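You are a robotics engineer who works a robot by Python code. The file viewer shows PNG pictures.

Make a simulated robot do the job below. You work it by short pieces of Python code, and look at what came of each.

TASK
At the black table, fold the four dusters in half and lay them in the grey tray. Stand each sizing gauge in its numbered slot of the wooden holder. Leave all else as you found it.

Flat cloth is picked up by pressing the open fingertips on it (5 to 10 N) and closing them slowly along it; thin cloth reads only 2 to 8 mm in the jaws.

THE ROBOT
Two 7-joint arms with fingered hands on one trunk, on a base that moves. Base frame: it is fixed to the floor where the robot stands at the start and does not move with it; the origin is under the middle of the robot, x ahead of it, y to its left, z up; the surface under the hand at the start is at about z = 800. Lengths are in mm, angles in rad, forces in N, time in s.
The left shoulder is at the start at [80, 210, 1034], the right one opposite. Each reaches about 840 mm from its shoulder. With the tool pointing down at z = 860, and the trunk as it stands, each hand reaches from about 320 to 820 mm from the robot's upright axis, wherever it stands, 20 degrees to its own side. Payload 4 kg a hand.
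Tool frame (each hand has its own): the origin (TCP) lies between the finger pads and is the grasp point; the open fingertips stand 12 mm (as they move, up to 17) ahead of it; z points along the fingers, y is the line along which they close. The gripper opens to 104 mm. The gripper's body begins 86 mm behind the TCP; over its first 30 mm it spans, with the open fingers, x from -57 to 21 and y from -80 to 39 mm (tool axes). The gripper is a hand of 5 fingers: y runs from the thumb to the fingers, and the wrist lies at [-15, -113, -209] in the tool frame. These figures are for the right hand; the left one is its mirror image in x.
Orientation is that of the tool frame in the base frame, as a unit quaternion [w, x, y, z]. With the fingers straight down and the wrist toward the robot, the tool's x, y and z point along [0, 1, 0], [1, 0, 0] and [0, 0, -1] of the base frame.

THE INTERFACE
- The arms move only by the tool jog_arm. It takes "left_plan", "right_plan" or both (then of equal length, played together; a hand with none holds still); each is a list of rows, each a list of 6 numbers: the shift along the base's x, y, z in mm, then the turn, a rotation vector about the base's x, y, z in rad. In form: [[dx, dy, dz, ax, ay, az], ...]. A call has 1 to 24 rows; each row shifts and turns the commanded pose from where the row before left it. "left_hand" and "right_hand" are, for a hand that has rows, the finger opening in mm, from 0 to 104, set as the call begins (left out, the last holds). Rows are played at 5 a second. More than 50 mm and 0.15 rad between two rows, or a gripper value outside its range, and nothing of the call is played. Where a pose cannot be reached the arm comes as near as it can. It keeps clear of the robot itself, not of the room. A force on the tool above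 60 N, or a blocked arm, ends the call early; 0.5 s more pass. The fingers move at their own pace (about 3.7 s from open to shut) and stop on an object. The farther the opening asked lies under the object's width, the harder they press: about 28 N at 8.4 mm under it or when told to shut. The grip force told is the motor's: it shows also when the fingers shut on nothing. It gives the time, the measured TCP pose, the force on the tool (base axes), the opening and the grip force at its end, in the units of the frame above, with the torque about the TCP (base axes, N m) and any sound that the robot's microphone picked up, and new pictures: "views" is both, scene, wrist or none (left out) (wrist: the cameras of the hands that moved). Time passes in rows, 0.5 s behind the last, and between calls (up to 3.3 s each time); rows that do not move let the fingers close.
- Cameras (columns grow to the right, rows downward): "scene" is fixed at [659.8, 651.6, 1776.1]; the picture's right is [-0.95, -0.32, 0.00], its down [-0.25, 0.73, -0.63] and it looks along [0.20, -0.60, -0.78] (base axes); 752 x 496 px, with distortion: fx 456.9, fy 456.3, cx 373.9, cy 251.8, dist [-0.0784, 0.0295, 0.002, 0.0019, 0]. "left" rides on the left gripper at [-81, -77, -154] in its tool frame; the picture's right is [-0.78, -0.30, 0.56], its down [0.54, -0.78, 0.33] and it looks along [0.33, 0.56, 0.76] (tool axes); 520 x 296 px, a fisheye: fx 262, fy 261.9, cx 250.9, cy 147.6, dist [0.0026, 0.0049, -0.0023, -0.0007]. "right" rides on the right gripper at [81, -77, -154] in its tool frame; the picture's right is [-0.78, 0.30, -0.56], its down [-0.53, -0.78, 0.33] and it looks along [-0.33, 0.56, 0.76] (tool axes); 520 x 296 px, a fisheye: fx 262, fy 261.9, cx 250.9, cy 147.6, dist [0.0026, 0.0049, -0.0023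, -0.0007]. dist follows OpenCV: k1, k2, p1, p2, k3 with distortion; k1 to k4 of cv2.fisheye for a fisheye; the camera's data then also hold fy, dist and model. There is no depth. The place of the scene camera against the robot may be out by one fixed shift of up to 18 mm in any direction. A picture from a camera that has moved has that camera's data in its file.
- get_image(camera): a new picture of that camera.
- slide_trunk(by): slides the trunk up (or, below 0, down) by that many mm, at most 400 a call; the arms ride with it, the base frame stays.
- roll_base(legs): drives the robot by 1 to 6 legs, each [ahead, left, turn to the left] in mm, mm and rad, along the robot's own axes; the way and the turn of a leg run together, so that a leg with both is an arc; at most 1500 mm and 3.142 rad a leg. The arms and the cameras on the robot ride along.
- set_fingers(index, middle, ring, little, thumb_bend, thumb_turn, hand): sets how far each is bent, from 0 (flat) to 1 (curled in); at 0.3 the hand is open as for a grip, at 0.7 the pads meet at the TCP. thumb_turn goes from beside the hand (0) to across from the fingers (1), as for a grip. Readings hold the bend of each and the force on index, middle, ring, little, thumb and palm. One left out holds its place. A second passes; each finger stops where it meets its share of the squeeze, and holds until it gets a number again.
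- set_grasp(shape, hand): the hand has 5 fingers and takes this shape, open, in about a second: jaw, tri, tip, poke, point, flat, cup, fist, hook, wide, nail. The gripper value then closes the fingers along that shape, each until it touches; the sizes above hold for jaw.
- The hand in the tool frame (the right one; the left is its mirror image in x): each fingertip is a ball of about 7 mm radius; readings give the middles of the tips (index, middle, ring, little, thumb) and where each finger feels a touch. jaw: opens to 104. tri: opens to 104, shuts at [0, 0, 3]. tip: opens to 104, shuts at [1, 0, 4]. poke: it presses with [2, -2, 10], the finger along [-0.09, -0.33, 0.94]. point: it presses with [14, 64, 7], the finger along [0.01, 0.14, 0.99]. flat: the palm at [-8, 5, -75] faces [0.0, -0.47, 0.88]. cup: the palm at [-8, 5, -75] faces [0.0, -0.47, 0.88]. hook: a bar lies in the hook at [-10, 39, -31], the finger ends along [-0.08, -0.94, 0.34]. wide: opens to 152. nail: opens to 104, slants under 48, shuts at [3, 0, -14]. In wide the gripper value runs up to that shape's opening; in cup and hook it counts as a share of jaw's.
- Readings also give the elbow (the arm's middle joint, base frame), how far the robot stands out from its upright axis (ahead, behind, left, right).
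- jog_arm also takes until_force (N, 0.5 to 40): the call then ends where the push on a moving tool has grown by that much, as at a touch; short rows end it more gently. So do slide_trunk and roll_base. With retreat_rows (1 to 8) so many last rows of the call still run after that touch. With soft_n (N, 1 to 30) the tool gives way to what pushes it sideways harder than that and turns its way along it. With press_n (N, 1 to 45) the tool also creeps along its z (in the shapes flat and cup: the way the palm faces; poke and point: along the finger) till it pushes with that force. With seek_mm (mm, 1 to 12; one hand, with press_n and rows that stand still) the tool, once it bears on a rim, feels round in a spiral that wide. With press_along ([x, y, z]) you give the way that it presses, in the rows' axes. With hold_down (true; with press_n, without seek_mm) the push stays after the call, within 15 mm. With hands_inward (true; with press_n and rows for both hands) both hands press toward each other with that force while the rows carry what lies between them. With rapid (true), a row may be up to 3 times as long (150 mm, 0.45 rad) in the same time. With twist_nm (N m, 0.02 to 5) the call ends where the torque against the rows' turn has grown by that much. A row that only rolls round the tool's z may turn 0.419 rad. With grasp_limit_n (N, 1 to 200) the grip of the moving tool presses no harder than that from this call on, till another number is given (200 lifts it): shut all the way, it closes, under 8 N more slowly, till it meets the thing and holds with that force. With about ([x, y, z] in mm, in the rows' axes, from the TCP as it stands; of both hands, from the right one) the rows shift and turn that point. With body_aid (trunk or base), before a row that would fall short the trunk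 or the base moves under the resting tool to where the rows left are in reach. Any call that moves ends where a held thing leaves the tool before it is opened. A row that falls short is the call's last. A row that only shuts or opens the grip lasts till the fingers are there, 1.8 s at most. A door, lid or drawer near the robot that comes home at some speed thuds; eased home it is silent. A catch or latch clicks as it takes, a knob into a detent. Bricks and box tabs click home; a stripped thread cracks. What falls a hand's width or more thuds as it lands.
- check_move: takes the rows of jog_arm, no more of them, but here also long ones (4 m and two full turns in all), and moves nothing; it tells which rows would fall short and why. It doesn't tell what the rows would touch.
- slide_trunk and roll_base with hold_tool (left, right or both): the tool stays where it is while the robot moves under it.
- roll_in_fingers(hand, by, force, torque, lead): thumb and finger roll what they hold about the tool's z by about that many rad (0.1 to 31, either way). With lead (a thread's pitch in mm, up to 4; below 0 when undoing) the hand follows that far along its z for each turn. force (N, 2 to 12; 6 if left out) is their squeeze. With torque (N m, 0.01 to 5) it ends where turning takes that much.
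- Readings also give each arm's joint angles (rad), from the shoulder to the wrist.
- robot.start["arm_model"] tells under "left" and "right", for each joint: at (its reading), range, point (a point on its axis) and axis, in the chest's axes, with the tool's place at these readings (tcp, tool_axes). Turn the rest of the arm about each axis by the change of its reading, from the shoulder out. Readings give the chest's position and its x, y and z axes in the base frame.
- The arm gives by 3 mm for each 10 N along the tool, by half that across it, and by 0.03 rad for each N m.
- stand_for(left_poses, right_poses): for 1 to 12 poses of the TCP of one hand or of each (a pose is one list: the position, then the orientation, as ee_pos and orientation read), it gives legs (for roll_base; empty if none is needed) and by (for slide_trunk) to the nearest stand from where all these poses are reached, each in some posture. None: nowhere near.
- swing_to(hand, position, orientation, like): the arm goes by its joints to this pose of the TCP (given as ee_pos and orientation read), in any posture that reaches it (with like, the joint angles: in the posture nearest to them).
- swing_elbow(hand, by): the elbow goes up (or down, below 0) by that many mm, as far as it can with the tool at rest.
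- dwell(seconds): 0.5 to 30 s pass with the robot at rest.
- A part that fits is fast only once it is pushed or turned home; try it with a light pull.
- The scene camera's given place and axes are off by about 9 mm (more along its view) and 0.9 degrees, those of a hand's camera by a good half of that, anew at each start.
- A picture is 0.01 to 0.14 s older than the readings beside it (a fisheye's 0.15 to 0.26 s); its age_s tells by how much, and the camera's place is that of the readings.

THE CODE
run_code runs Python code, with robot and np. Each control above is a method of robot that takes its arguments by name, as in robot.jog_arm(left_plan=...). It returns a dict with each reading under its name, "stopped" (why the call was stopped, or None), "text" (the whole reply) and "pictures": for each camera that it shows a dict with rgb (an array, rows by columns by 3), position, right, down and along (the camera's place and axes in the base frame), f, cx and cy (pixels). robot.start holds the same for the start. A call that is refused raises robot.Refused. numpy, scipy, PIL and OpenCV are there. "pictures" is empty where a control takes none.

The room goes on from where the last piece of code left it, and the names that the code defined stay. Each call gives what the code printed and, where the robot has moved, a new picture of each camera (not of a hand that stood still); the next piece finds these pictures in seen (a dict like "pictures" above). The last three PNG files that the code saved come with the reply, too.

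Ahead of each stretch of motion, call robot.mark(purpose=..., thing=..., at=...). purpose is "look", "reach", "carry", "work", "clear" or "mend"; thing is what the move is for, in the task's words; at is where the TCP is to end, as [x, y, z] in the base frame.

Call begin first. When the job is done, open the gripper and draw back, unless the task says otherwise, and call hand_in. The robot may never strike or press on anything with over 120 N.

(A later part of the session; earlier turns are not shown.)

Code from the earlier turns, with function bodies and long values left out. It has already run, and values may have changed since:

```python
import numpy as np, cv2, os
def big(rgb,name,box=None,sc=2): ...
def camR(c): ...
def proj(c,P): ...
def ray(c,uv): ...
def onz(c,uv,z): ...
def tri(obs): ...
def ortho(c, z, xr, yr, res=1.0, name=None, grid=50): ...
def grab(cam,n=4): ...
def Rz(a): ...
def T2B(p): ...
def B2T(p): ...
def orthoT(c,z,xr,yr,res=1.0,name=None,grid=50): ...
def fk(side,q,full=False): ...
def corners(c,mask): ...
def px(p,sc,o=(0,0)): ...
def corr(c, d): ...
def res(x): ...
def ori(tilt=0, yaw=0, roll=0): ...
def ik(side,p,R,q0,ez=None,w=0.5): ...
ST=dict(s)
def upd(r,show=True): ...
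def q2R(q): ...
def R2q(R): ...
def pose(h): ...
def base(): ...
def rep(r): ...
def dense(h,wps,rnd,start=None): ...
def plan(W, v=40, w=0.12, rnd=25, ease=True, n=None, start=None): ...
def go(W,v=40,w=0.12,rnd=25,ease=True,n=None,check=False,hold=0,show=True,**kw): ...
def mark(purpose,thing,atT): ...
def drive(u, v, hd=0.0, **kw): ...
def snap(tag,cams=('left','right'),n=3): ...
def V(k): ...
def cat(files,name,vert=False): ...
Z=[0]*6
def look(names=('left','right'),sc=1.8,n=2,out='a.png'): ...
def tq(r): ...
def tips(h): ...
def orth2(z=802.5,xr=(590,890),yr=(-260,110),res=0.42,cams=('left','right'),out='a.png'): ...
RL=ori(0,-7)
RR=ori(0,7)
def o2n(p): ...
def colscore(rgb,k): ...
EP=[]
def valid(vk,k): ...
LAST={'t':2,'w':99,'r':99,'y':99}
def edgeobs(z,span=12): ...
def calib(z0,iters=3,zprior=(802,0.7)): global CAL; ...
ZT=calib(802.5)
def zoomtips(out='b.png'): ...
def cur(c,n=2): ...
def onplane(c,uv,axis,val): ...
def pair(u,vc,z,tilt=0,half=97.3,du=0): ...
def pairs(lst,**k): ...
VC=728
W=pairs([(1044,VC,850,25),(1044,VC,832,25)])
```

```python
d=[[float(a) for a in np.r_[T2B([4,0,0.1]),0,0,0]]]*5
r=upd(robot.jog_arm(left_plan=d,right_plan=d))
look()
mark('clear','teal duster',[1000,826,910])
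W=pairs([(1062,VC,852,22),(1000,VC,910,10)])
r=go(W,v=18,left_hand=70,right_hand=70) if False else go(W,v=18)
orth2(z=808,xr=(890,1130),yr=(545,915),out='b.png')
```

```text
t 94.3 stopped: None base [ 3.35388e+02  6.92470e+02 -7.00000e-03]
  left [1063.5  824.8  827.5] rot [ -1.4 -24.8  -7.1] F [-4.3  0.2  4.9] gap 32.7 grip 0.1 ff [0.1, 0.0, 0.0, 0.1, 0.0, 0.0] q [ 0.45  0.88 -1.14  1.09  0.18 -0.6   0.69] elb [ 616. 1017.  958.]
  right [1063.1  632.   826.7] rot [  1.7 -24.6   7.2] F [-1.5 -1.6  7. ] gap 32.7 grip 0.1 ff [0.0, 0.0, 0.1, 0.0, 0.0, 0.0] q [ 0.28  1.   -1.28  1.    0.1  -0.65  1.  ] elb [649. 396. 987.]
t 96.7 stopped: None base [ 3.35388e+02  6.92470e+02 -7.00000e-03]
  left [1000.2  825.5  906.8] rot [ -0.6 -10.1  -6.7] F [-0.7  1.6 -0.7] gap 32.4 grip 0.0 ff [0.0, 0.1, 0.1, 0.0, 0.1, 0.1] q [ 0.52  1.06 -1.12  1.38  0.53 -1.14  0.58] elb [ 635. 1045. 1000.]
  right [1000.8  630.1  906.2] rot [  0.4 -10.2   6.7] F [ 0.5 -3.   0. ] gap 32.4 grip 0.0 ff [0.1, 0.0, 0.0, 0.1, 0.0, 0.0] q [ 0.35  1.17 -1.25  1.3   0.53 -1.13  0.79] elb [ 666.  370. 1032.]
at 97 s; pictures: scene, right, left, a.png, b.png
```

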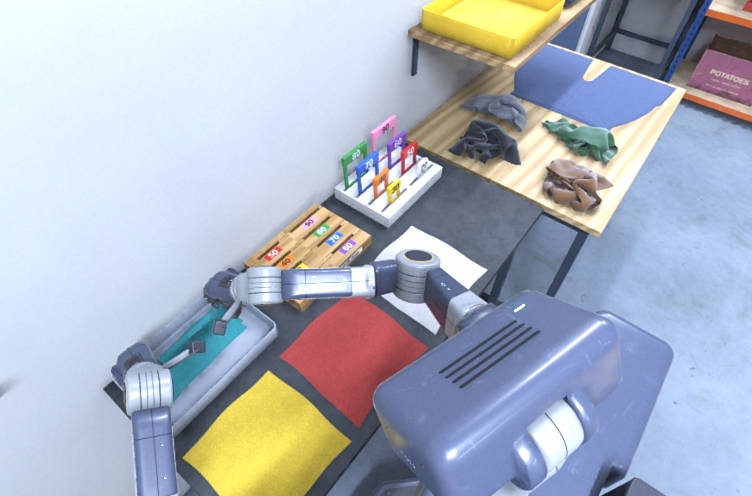

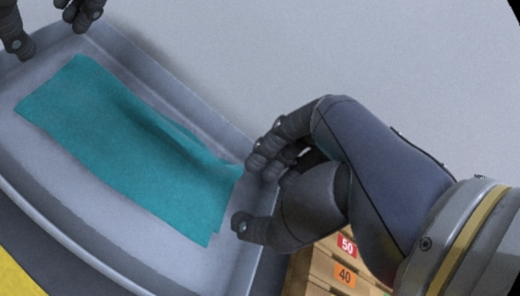

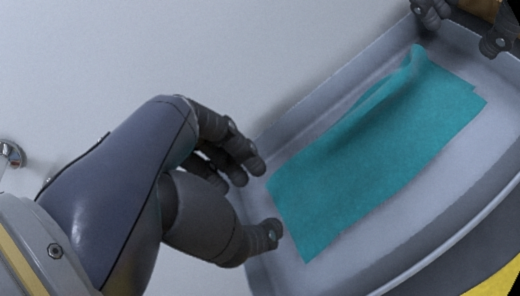

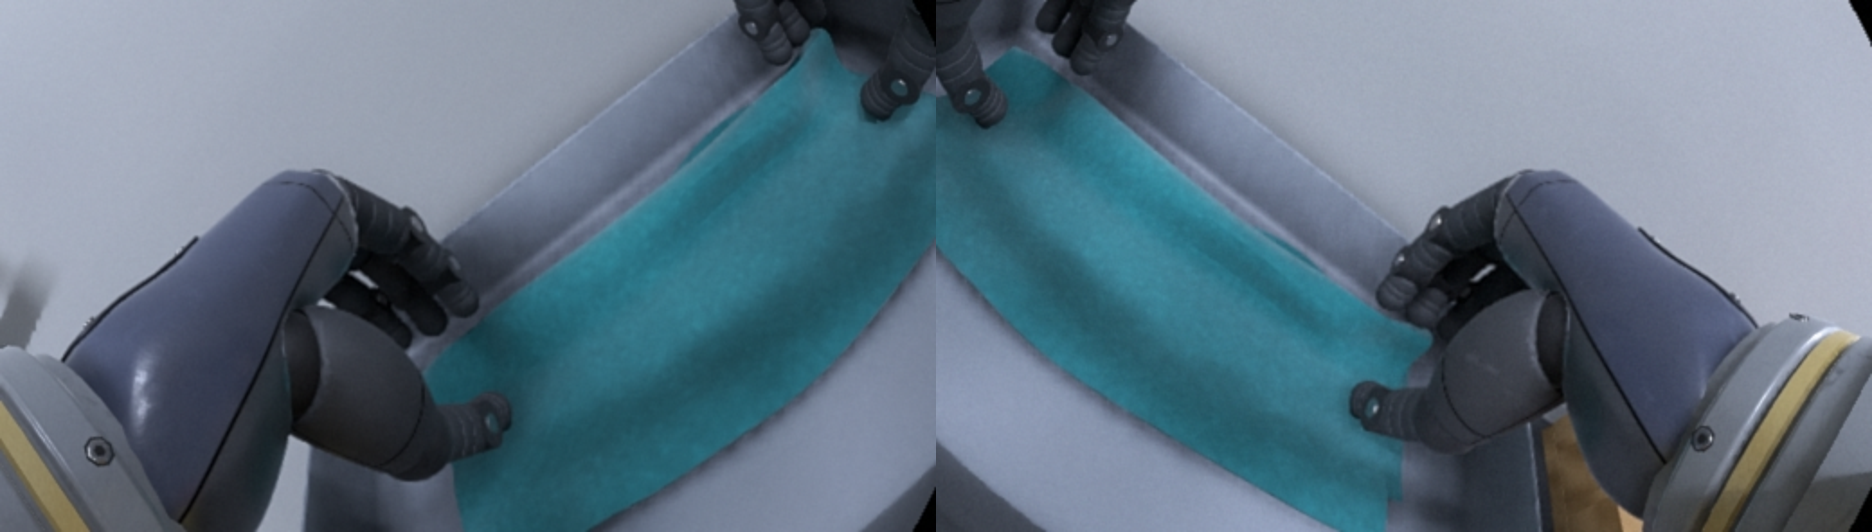

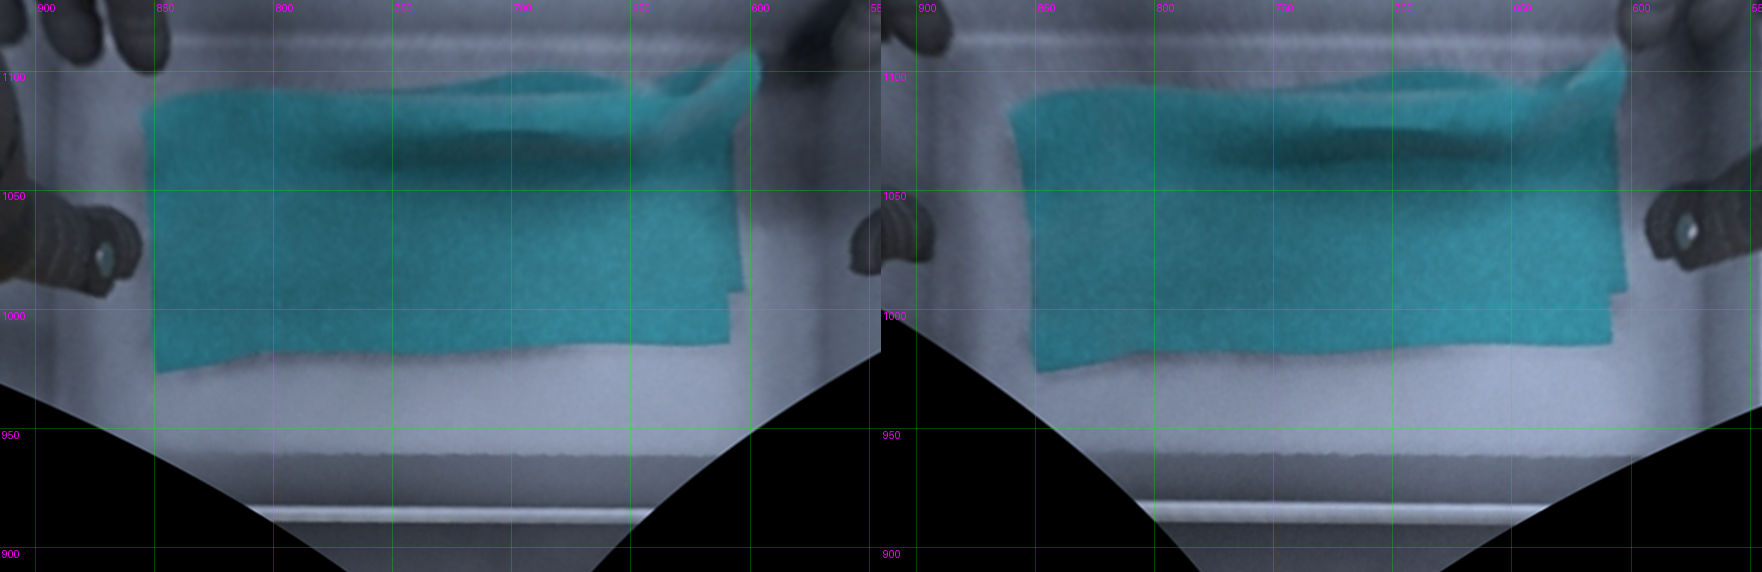

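```python
LAST['t']=2
def midline(k,inset=22):
    E={i:np.array([e[2] for e in EP if e[0]==k and e[1]==i]) for i in range(4)}  # 0 rear,1 right,2 front,3 left
    def at(side,val,ax): 
        p=E[side]; o=np.argsort(p[:,ax]); return np.interp(val,p[o,ax],p[o,1-ax])
    um=(E[0][:,0].mean()+E[2][:,0].mean())/2
    vl=at(3,um,0)-inset; vr=at(1,um,0)+inset
    return [np.array([(at(0,v,1)+at(2,v,1))/2,v]) for v in(vl,vr)],[(at(0,v,1),at(2,v,1)) for v in (vl,vr)]
for k in 'wry': print(k,[np.round(a,1) for a in midline(k)])
mark('reach','white duster',[724,302,830])
bu,bv,_=base()
W=pairs([(930,VC-20,905,5),(bu+434,bv-55,880,0)],half=101)
r=go(W,v=36,left_hand=68,right_hand=68)
r=drive(290,260,0)
snap('9')
orth2(z=ZT,xr=(580,880),yr=(20,390))
```

```text
w [array([[739.8, 312.4],
       [734.4, 102.9]]), array([[863.9, 615.7],
       [859.6, 609.2]])]
r [array([[745.3, 594.3],
       [732. , 385.5]]), array([[868.5, 622. ],
       [857.5, 606.5]])]
y [array([[736.8, 867.4],
       [739.1, 668.2]]), array([[866.4, 607.2],
       [863.8, 614.4]])]
t 99.0 stopped: None base [ 3.35388e+02  6.92470e+02 -7.00000e-03]
  left [769.3 738.3 880.4] rot [ 0.1 -0.5 -6.9] F [0.8 1.  0.7] gap 67.5 grip 0.0 ff [0.1, 0.1, 0.0, 0.0, 0.1, 0.1] q [ 0.52  0.82 -1.37  2.04  0.32 -1.71  1.  ] elb [ 599. 1026.  947.]
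  right [769.2 535.6 880.4] rot [ 0.1 -0.2  7. ] F [ 0.2 -1.8 -0.7] gap 68.4 grip 0.1 ff [0.0, 0.0, 0.1, 0.0, 0.0, 0.0] q [ 1.04  0.93 -1.54  2.15  0.55 -1.48  0.8 ] elb [518. 265. 975.]
t 101.8 stopped: None base [ 2.87612e+02  2.58562e+02 -1.00000e-02]
  left [721.6 302.3 880.7] rot [-0.1 -0.2 -6.9] F [-2.3 -0.6  1.5] gap 67.5 grip 0.1 ff [0.1, 0.1, 0.0, 0.0, 0.0, 0.0] q [ 0.52  0.82 -1.36  2.04  0.32 -1.71  0.99] elb [551. 589. 947.]
  right [721.7  99.8 880.8] rot [ 0.  -0.2  7. ] F [-0.3 -2.1 -0.4] gap 68.4 grip 0.1 ff [0.0, 0.1, 0.1, 0.0, 0.0, 0.0] q [ 1.04  0.93 -1.54  2.15  0.55 -1.48  0.8 ] elb [ 471. -172.  975.]
at 102 s; pictures: scene, right, left, a.png
```

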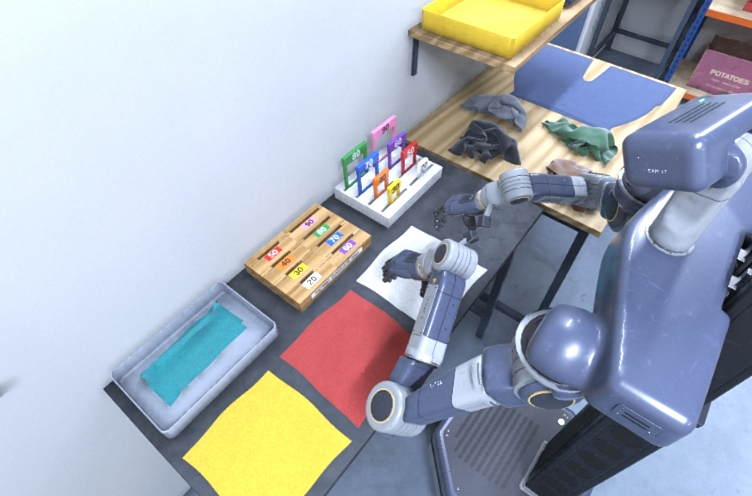

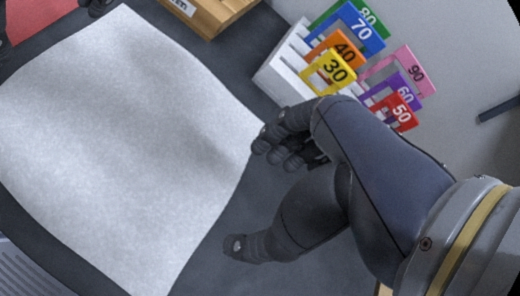

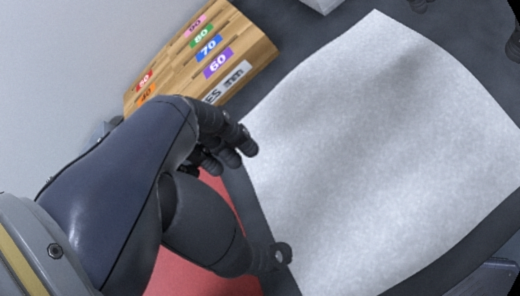

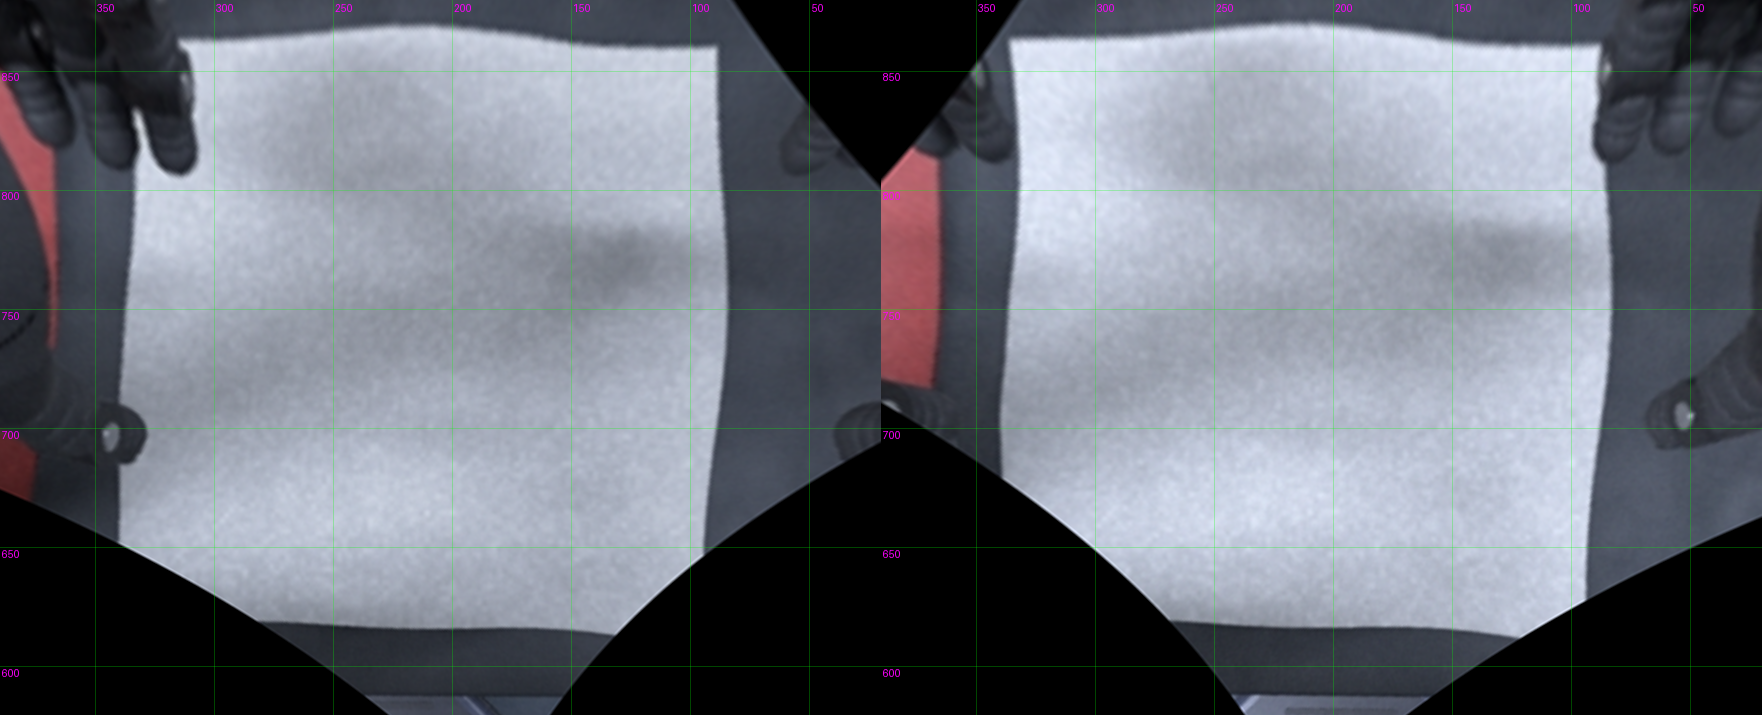

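```python
def pinch(name,pl,pr,zc=812,down_n=None):
    mark('reach',name,[pl[0],pl[1],zc])
    W={'left':[([pl[0],pl[1],zc+30],RL),([pl[0],pl[1],zc],RL)],'right':[([pr[0],pr[1],zc+30],RR),([pr[0],pr[1],zc],RR)]}
    r=go(W,v=18,rnd=15,grasp_limit_n=7.5)
    r=upd(robot.jog_arm(left_plan=[Z]*3,right_plan=[Z]*3,press_n=11))
    mark('work',name,[pl[0],pl[1],zc])
    d=[[0,0,-0.15,0,0,0]]*20
    r=upd(robot.jog_arm(left_plan=d,right_plan=d,press_n=11,left_hand=0,right_hand=0,grasp_limit_n=7.5))
    print(r['left_fingertips'],r['right_fingertips'])
    return r
RL=ori(0,-7); RR=ori(0,7)
r=pinch('white duster',(732,314),(727,112))
look(); orth2(z=ZT,xr=(600,880),yr=(20,390),out='b.png')
```

```text
t 103.4 stopped: None base [ 2.87586e+02  2.58340e+02 -1.00000e-02]
  left [732.2 313.3 812.8] rot [-0.1 -0.1 -7.1] F [-2.7  0.4  2.1] gap 67.8 grip 0.1 ff [0.0, 0.0, 0.1, 0.0, 0.1, 0.0] q [ 0.7   0.7  -1.57  1.94  0.2  -1.48  0.95] elb [507. 604. 925.]
  right [727.2 110.7 812.3] rot [ 0.1 -0.2  7. ] F [ 0.9 -2.9  3.3] gap 68.4 grip 0.0 ff [0.1, 0.0, 0.1, 0.0, 0.0, 0.0] q [ 1.1   0.8  -1.74  2.03  0.34 -1.31  0.81] elb [ 448. -158.  949.]
t 104.5 stopped: None base [ 2.87680e+02  2.58374e+02 -1.00000e-02]
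  left [732.1 313.3 812.1] rot [-0.  -0.3 -6.8] F [-2.7  1.5 11.1] gap 67.8 grip 0.1 ff [0.0, 0.0, 0.0, 0.0, 0.0, 0.0] q [ 0.7   0.69 -1.57  1.93  0.19 -1.47  0.95] elb [507. 604. 924.]
  right [727.4 110.5 811.9] rot [ 0.  -0.2  6.9] F [ 2.  -3.5 10.3] gap 68.4 grip 0.0 ff [0.0, 0.0, 0.0, 0.0, 0.1, 0.1] q [ 1.09  0.8  -1.74  2.03  0.34 -1.31  0.81] elb [ 448. -157.  949.]
t 110.2 stopped: None base [ 2.87680e+02  2.58374e+02 -1.00000e-02]
  left [735.2 312.3 811.8] rot [-0.2 -1.3 -7.1] F [ 2.6 -0.5 11.6] gap 30.9 grip 7.0 ff [0.1, 0.1, 0.0, 0.0, 0.0, 0.0] q [ 0.71  0.69 -1.58  1.94  0.17 -1.45  0.94] elb [505. 604. 923.]
  right [728.  111.5 810.9] rot [ 0.2 -0.7  7.1] F [ 2.3 -1.  11.2] gap 19.2 grip 7.3 ff [0.1, 0.0, 0.0, 0.0, 0.1, 0.0] q [ 1.1   0.8  -1.75  2.03  0.33 -1.3   0.81] elb [ 447. -157.  948.]
[[-6.1, 10.0, 3.9], [10.7, 32.4, 3.6], [26.7, 14.0, 0.0], [43.5, 42.4, -12.0], [-1.4, -16.2, 0.4]] [[5.9, 8.1, 3.3], [-11.4, 19.2, 2.7], [-26.3, 10.2, 0.5], [-43.4, 13.0, -12.3], [0.6, -10.7, 1.0]]
at 110 s; pictures: scene, right, left, a.png, b.png
```

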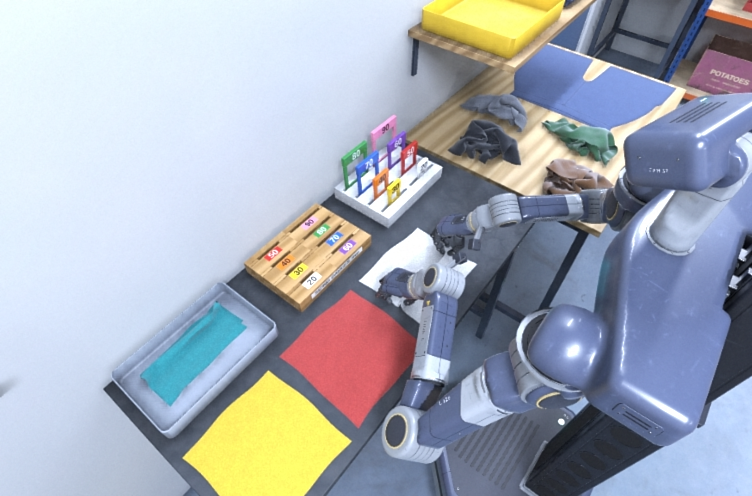

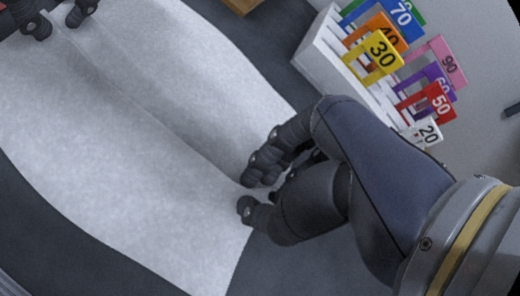

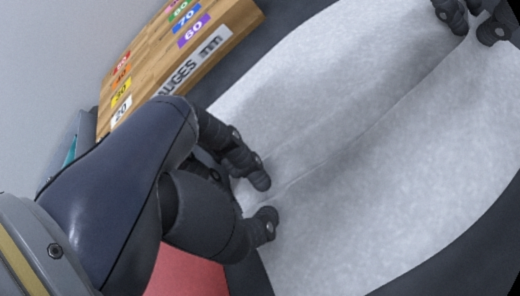

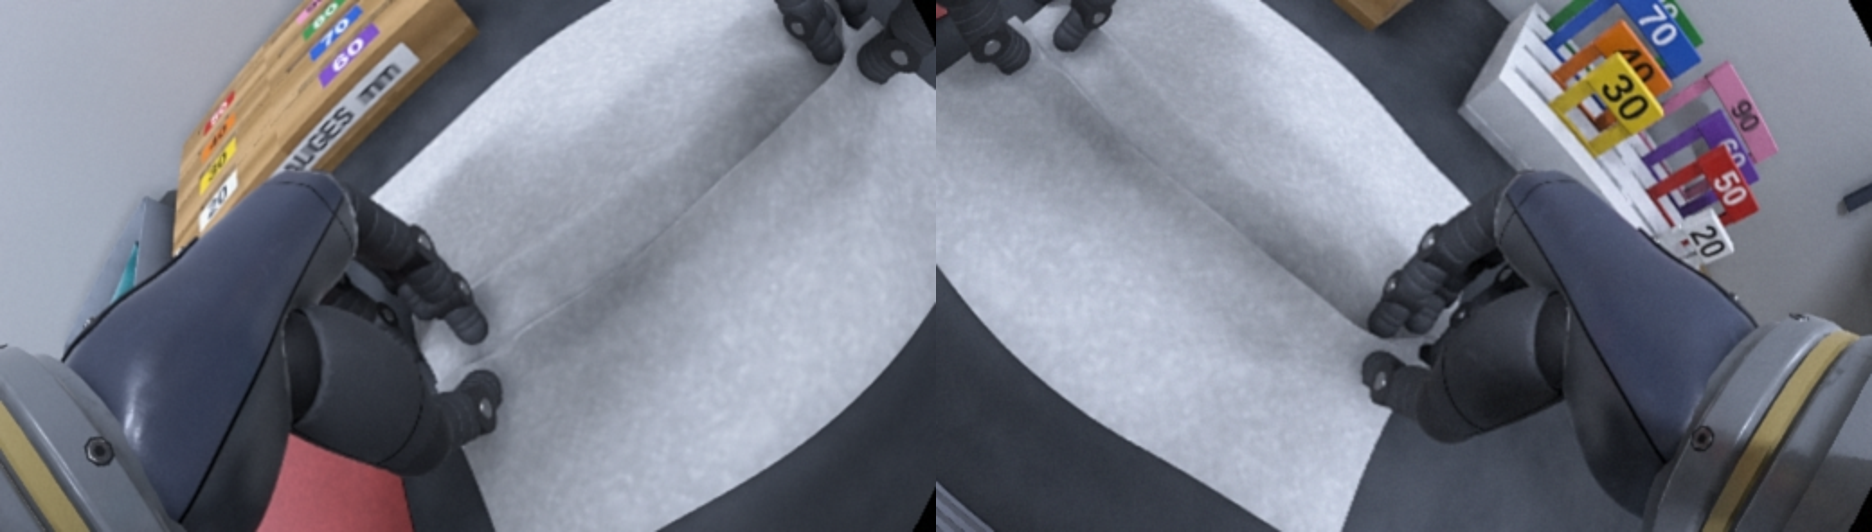

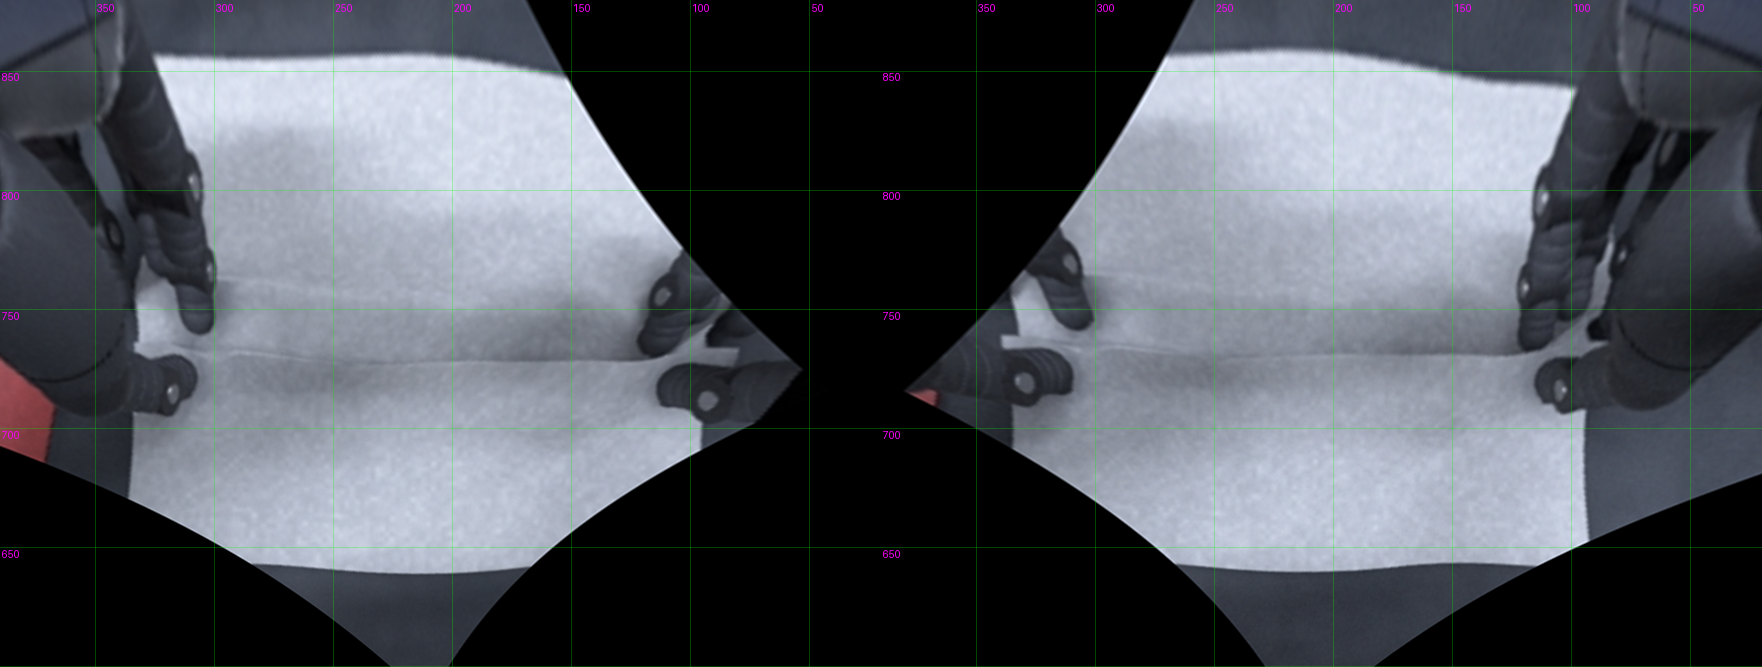

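```python
def clamp():
    r=upd(robot.jog_arm(left_plan=[Z]*5,right_plan=[Z]*5,press_n=9,left_hand=0,right_hand=0,grasp_limit_n=18))
    print(r['left_fingertips'],r['right_fingertips'])
def lift1():
    d=[[0,0,z,0,0,0] for z in(2,3,5,8,11,12,8)]
    r=upd(robot.jog_arm(left_plan=d,right_plan=d)); return r
clamp()
mark('work','white duster',[770,314,955])
r=lift1()
look()
```

```text
t 111.8 stopped: None base [ 2.87586e+02  2.58340e+02 -1.00000e-02]
  left [733.7 310.9 811.3] rot [-0.5 -0.7 -7.1] F [ 1.8 -2.3 11.3] gap 13.8 grip 18.5 ff [0.1, 0.1, 0.1, 0.0, 0.0, 0.0] q [ 0.7   0.69 -1.57  1.93  0.18 -1.46  0.94] elb [506. 602. 923.]
  right [727.  111.3 811.9] rot [ 0.2 -0.5  7.1] F [-0.7 -0.1 10.7] gap 9.0 grip 18.3 ff [0.1, 0.0, 0.1, 0.0, 0.0, 0.0] q [ 1.1   0.8  -1.75  2.03  0.34 -1.3   0.81] elb [ 446. -158.  948.]
[[-5.8, 6.0, 2.8], [10.5, 14.7, 3.3], [27.2, 7.5, 0.3], [42.5, 37.7, -12.5], [-0.7, -7.4, 0.0]] [[7.1, 7.7, 3.7], [-11.1, 13.8, 3.5], [-27.3, 6.3, -0.5], [-42.2, 8.8, -12.0], [0.6, -8.1, 0.5]]
t 114.5 stopped: None base [ 2.87586e+02  2.58340e+02 -1.00000e-02]
  left [732.3 313.4 854.2] rot [-0.1  0.1 -7. ] F [-1.2 -2.7 -0.5] gap 0.0 grip 18.0 ff [0.1, 0.0, 0.1, 0.1, 0.0, 0.0] q [ 0.61  0.76 -1.43  2.    0.28 -1.61  0.93] elb [528. 598. 934.]
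  right [727.1 110.4 857.3] rot [ 0.1 -0.2  7. ] F [-1.5 -0.6 -0.5] gap 0.3 grip 18.1 ff [0.0, 0.0, 0.1, 0.0, 0.0, 0.1] q [ 1.02  0.86 -1.58  2.1   0.45 -1.45  0.8 ] elb [ 469. -159.  959.]
at 114 s; pictures: scene, right, left, a.png
```

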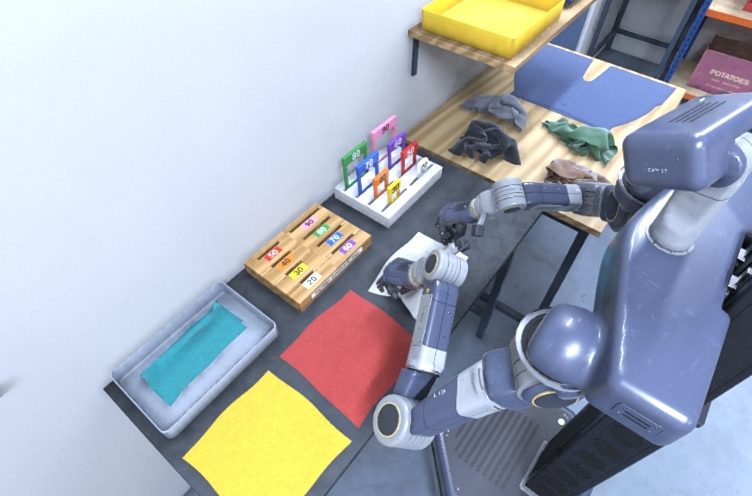

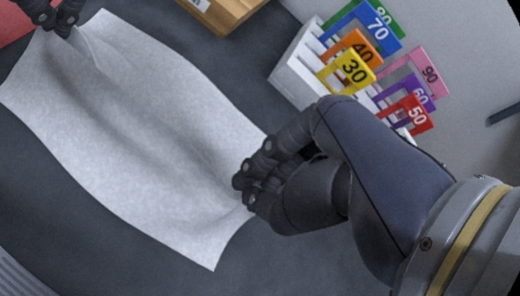

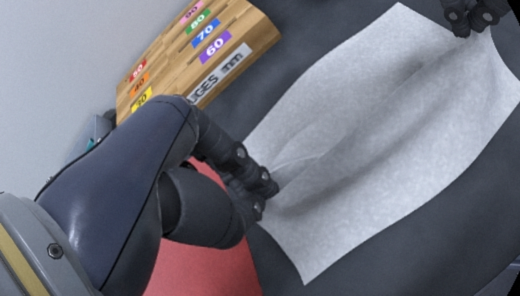

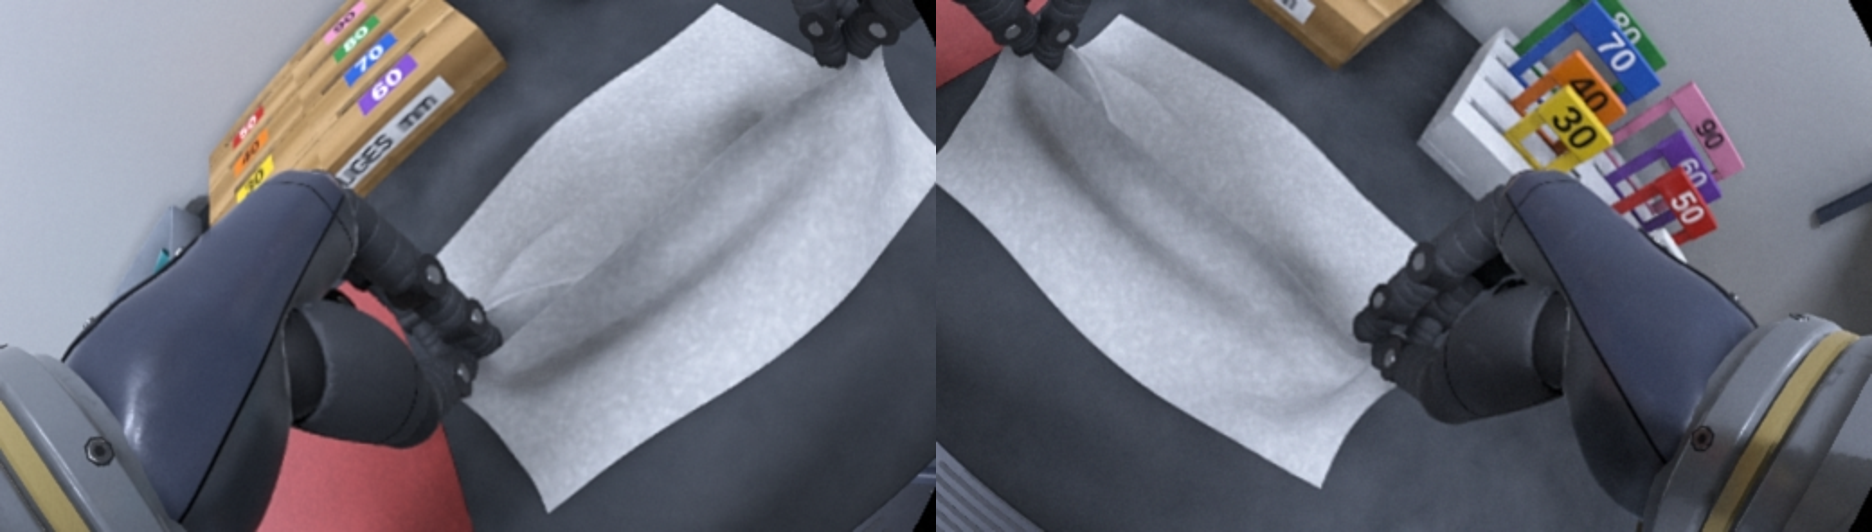

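```python
r=go({'left':[([740,313.5,915],RL),([770,313.5,955],RL)],'right':[([735,110.8,915],RR),([768,110.8,955],RR)]},v=16)
look()
big(grab('scene',3)['rgb'],'b.png',(340,180,520,340),6)
```

```text
t 117.0 stopped: None base [ 2.87586e+02  2.58340e+02 -1.00000e-02]
  left [770.1 314.1 954.8] rot [-0.1  0.1 -6.9] F [-1.9 -0.1  0.4] gap 0.0 grip 17.8 ff [0.1, 0.0, 0.1, 0.2, 0.0, 0.0] q [ 0.42  1.04 -1.1   1.92  0.56 -1.79  0.89] elb [597. 584. 995.]
  right [768.2 111.1 954.9] rot [-0.1  0.2  6.9] F [-0.3 -1.5  0.6] gap 0.3 grip 18.0 ff [0.0, 0.0, 0.1, 0.0, 0.1, 0.0] q [ 0.76  1.11 -1.2   2.    0.76 -1.65  0.78] elb [ 545. -153. 1016.]
at 118 s; pictures: scene, right, left, a.png, b.png
```

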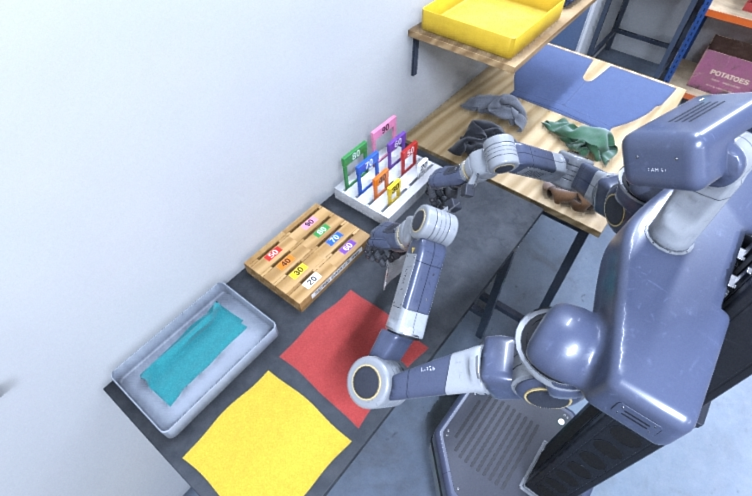

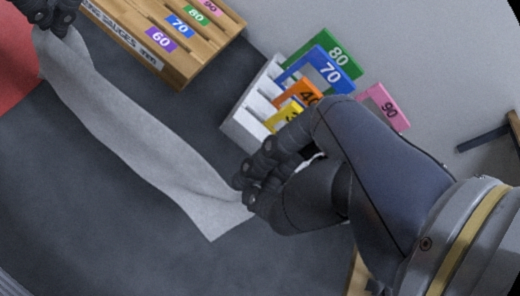

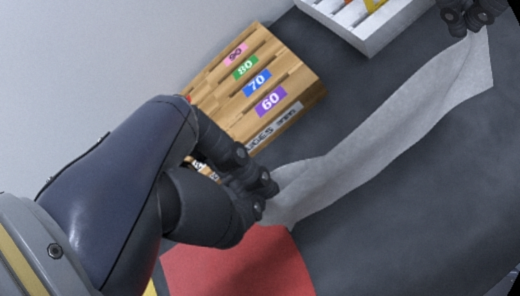

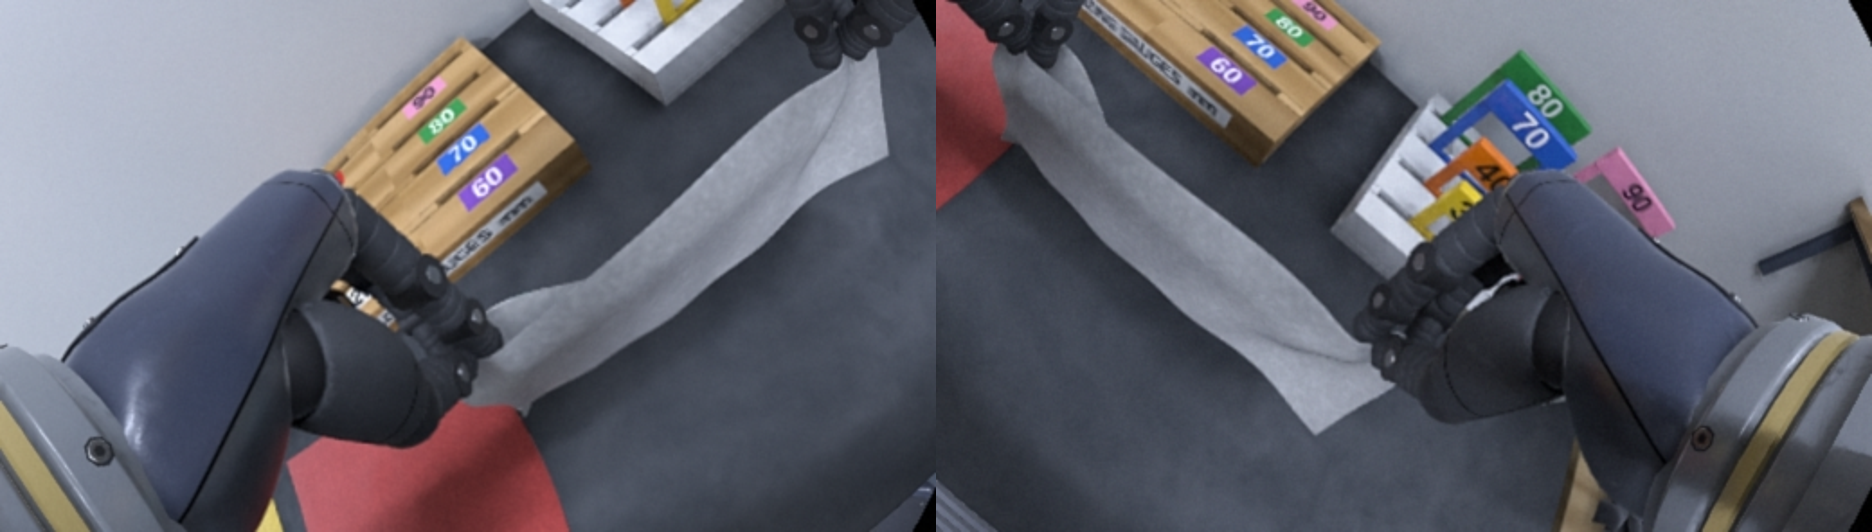

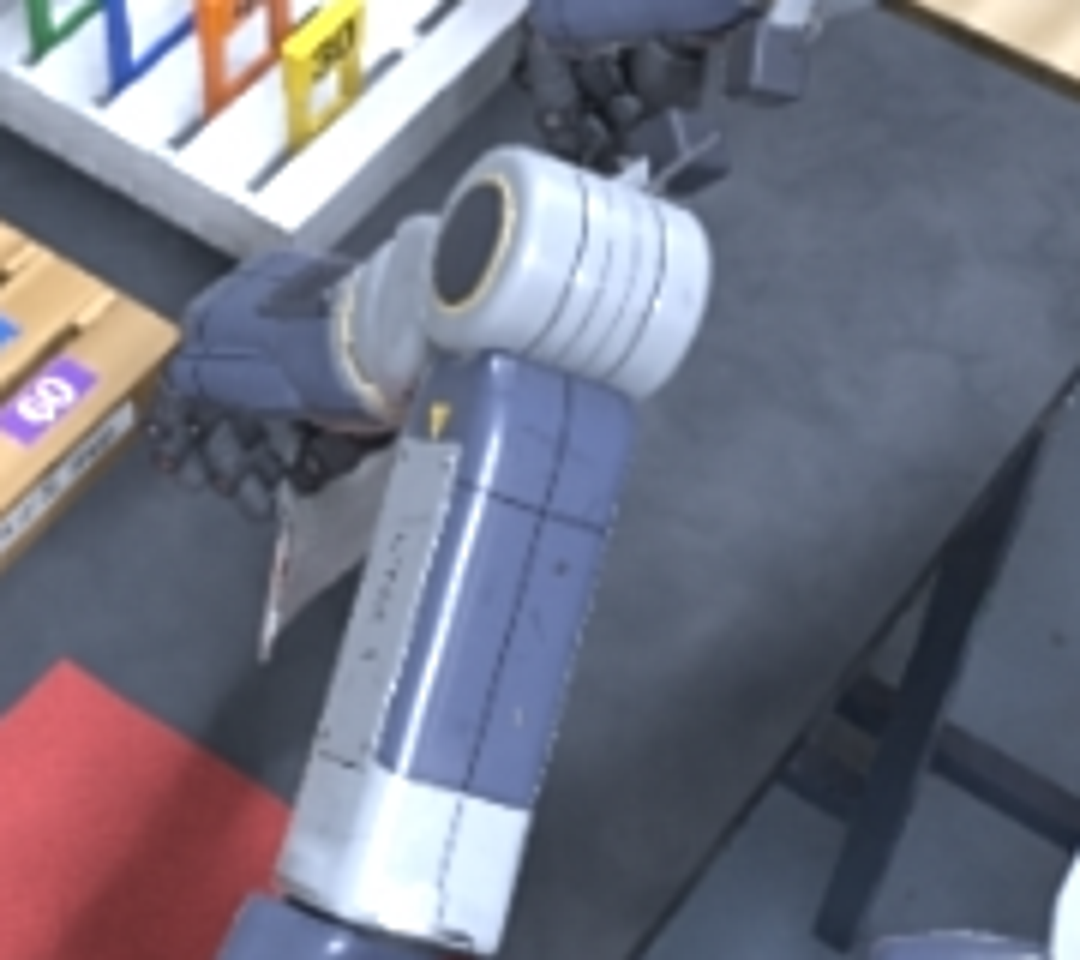

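```python
LAST['w']=9
snap('10')
mark('carry','white duster',[1050,829,830])
r=drive(330,700,0)
HALF=101.4
W=pairs([(865,VC,925,4),(925,VC,915,8),(975,VC,882,10),(1000,VC,868,11)],half=HALF)
r=go(W,v=18)
look()
```

```text
t 120.5 stopped: None base [3.25746e+02 7.06095e+02 9.00000e-03]
  left [808.8 772.  954.8] rot [ 0.   0.  -5.9] F [-0.9  2.4  0.4] gap 0.0 grip 18.5 ff [0.1, 0.0, 0.0, 0.0, 0.0, 0.0] q [ 0.42  1.04 -1.1   1.93  0.56 -1.79  0.9 ] elb [ 631. 1040.  994.]
  right [811.1 569.  954.7] rot [-0.1  0.2  8. ] F [ 0.4 -0.1 -0.5] gap 0.3 grip 17.8 ff [0.0, 0.0, 0.0, 0.0, 0.1, 0.0] q [ 0.76  1.11 -1.2   2.    0.75 -1.65  0.78] elb [ 593.  302. 1016.]
t 124.9 stopped: None base [3.25900e+02 7.06257e+02 9.00000e-03]
  left [999.4 829.9 868.6] rot [ -0.6 -11.1  -6.8] F [-2.7  1.   0.6] gap 0.0 grip 17.9 ff [0.0, 0.1, 0.0, 0.0, 0.0, 0.0] q [ 0.46  0.98 -1.12  1.3   0.44 -1.04  0.57] elb [ 618. 1044.  981.]
  right [1000.5  628.3  867.9] rot [  0.7 -10.8   7. ] F [-0.1 -0.9  2.2] gap 0.3 grip 18.1 ff [0.0, 0.0, 0.0, 0.1, 0.1, 0.0] q [ 0.41  1.08 -1.26  1.27  0.47 -1.03  0.76] elb [ 646.  378. 1009.]
at 125 s; pictures: scene, right, left, a.png
```

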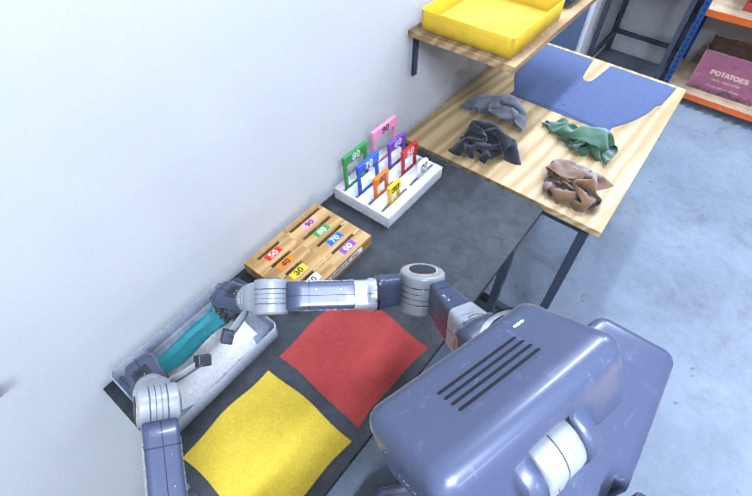

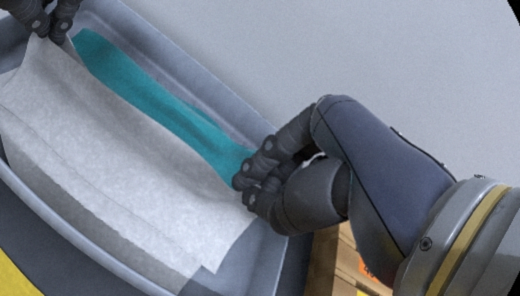

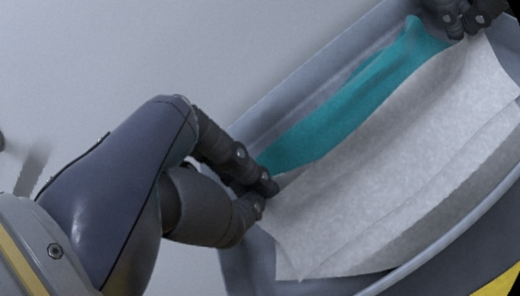

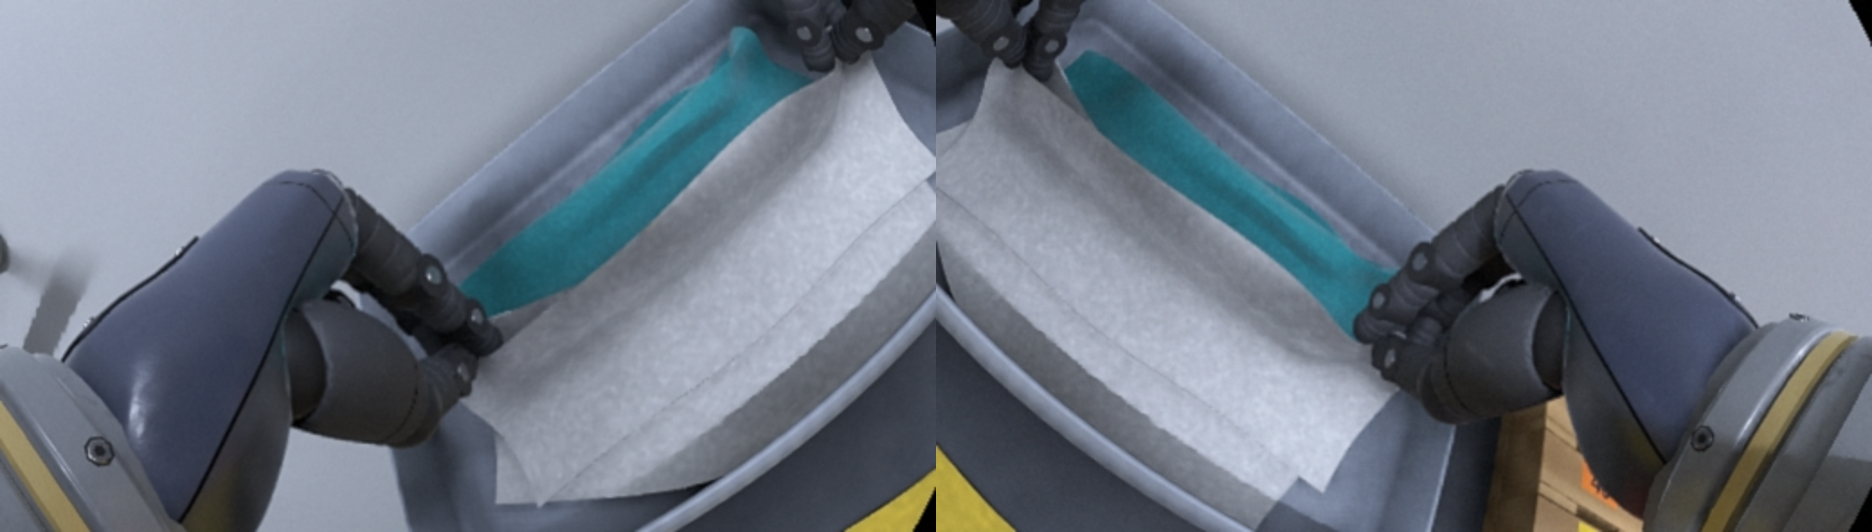

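```python
orth2(z=809,xr=(890,1130),yr=(545,915),out='b.png')
cl,cr,cs=cur('left'),cur('right'),cur('scene')
print(np.round(B2T(onz(cr,[px((1324-936,492),1.8),px((1299-936,478),1.8),px((1255-936,530),1.8)],809))))
print(np.round(B2T(onz(cl,[px((541,507),1.8),px((497,503),1.8)],809))))
```

```text
[[953. 605. 809.]
 [953. 619. 809.]
 [921. 629. 809.]]
[[949. 849. 809.]
 [961. 869. 809.]]
at 125 s; pictures: b.png
```

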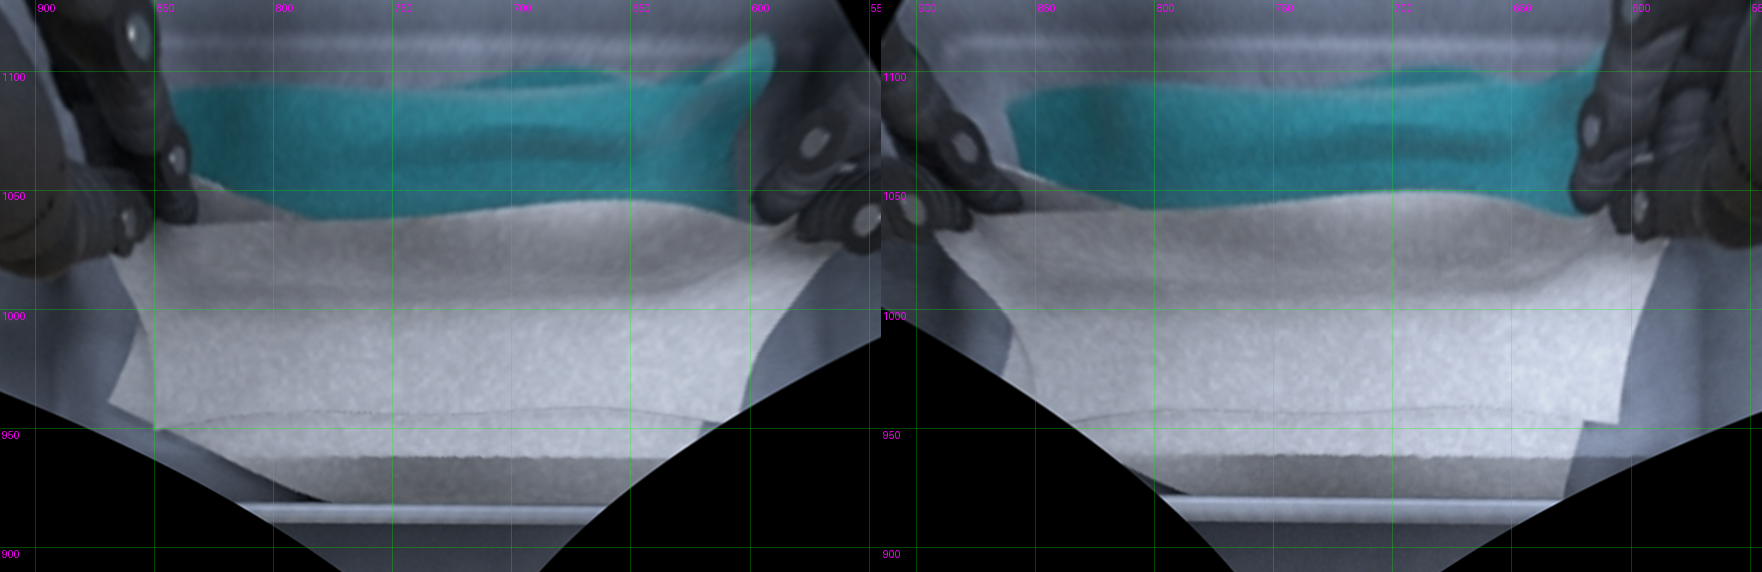

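```python
mark('mend','white duster',[932,829,912])
W=pairs([(975,VC,900,8),(932,VC,914,6)],half=HALF)
r=go(W,v=12)
look()
big(grab('scene',3)['rgb'],'b.png',(100,270,290,450),6)
```

```text
t 127.5 stopped: None base [3.25900e+02 7.06257e+02 9.00000e-03]
  left [932.  829.2 913.9] rot [-0.5 -6.1 -6.8] F [0.1 0.8 0.4] gap 0.0 grip 17.9 ff [0.0, 0.0, 0.1, 0.0, 0.1, 0.1] q [ 0.54  1.01 -1.11  1.58  0.52 -1.34  0.61] elb [ 611. 1063.  987.]
  right [931.8 626.5 914.5] rot [ 0.5 -6.1  7.1] F [-1.3 -1.6  0.6] gap 0.3 grip 18.7 ff [0.0, 0.0, 0.0, 0.0, 0.0, 0.1] q [ 0.5   1.12 -1.24  1.56  0.56 -1.32  0.79] elb [ 639.  356. 1017.]
at 128 s; pictures: scene, right, left, a.png, b.png
```

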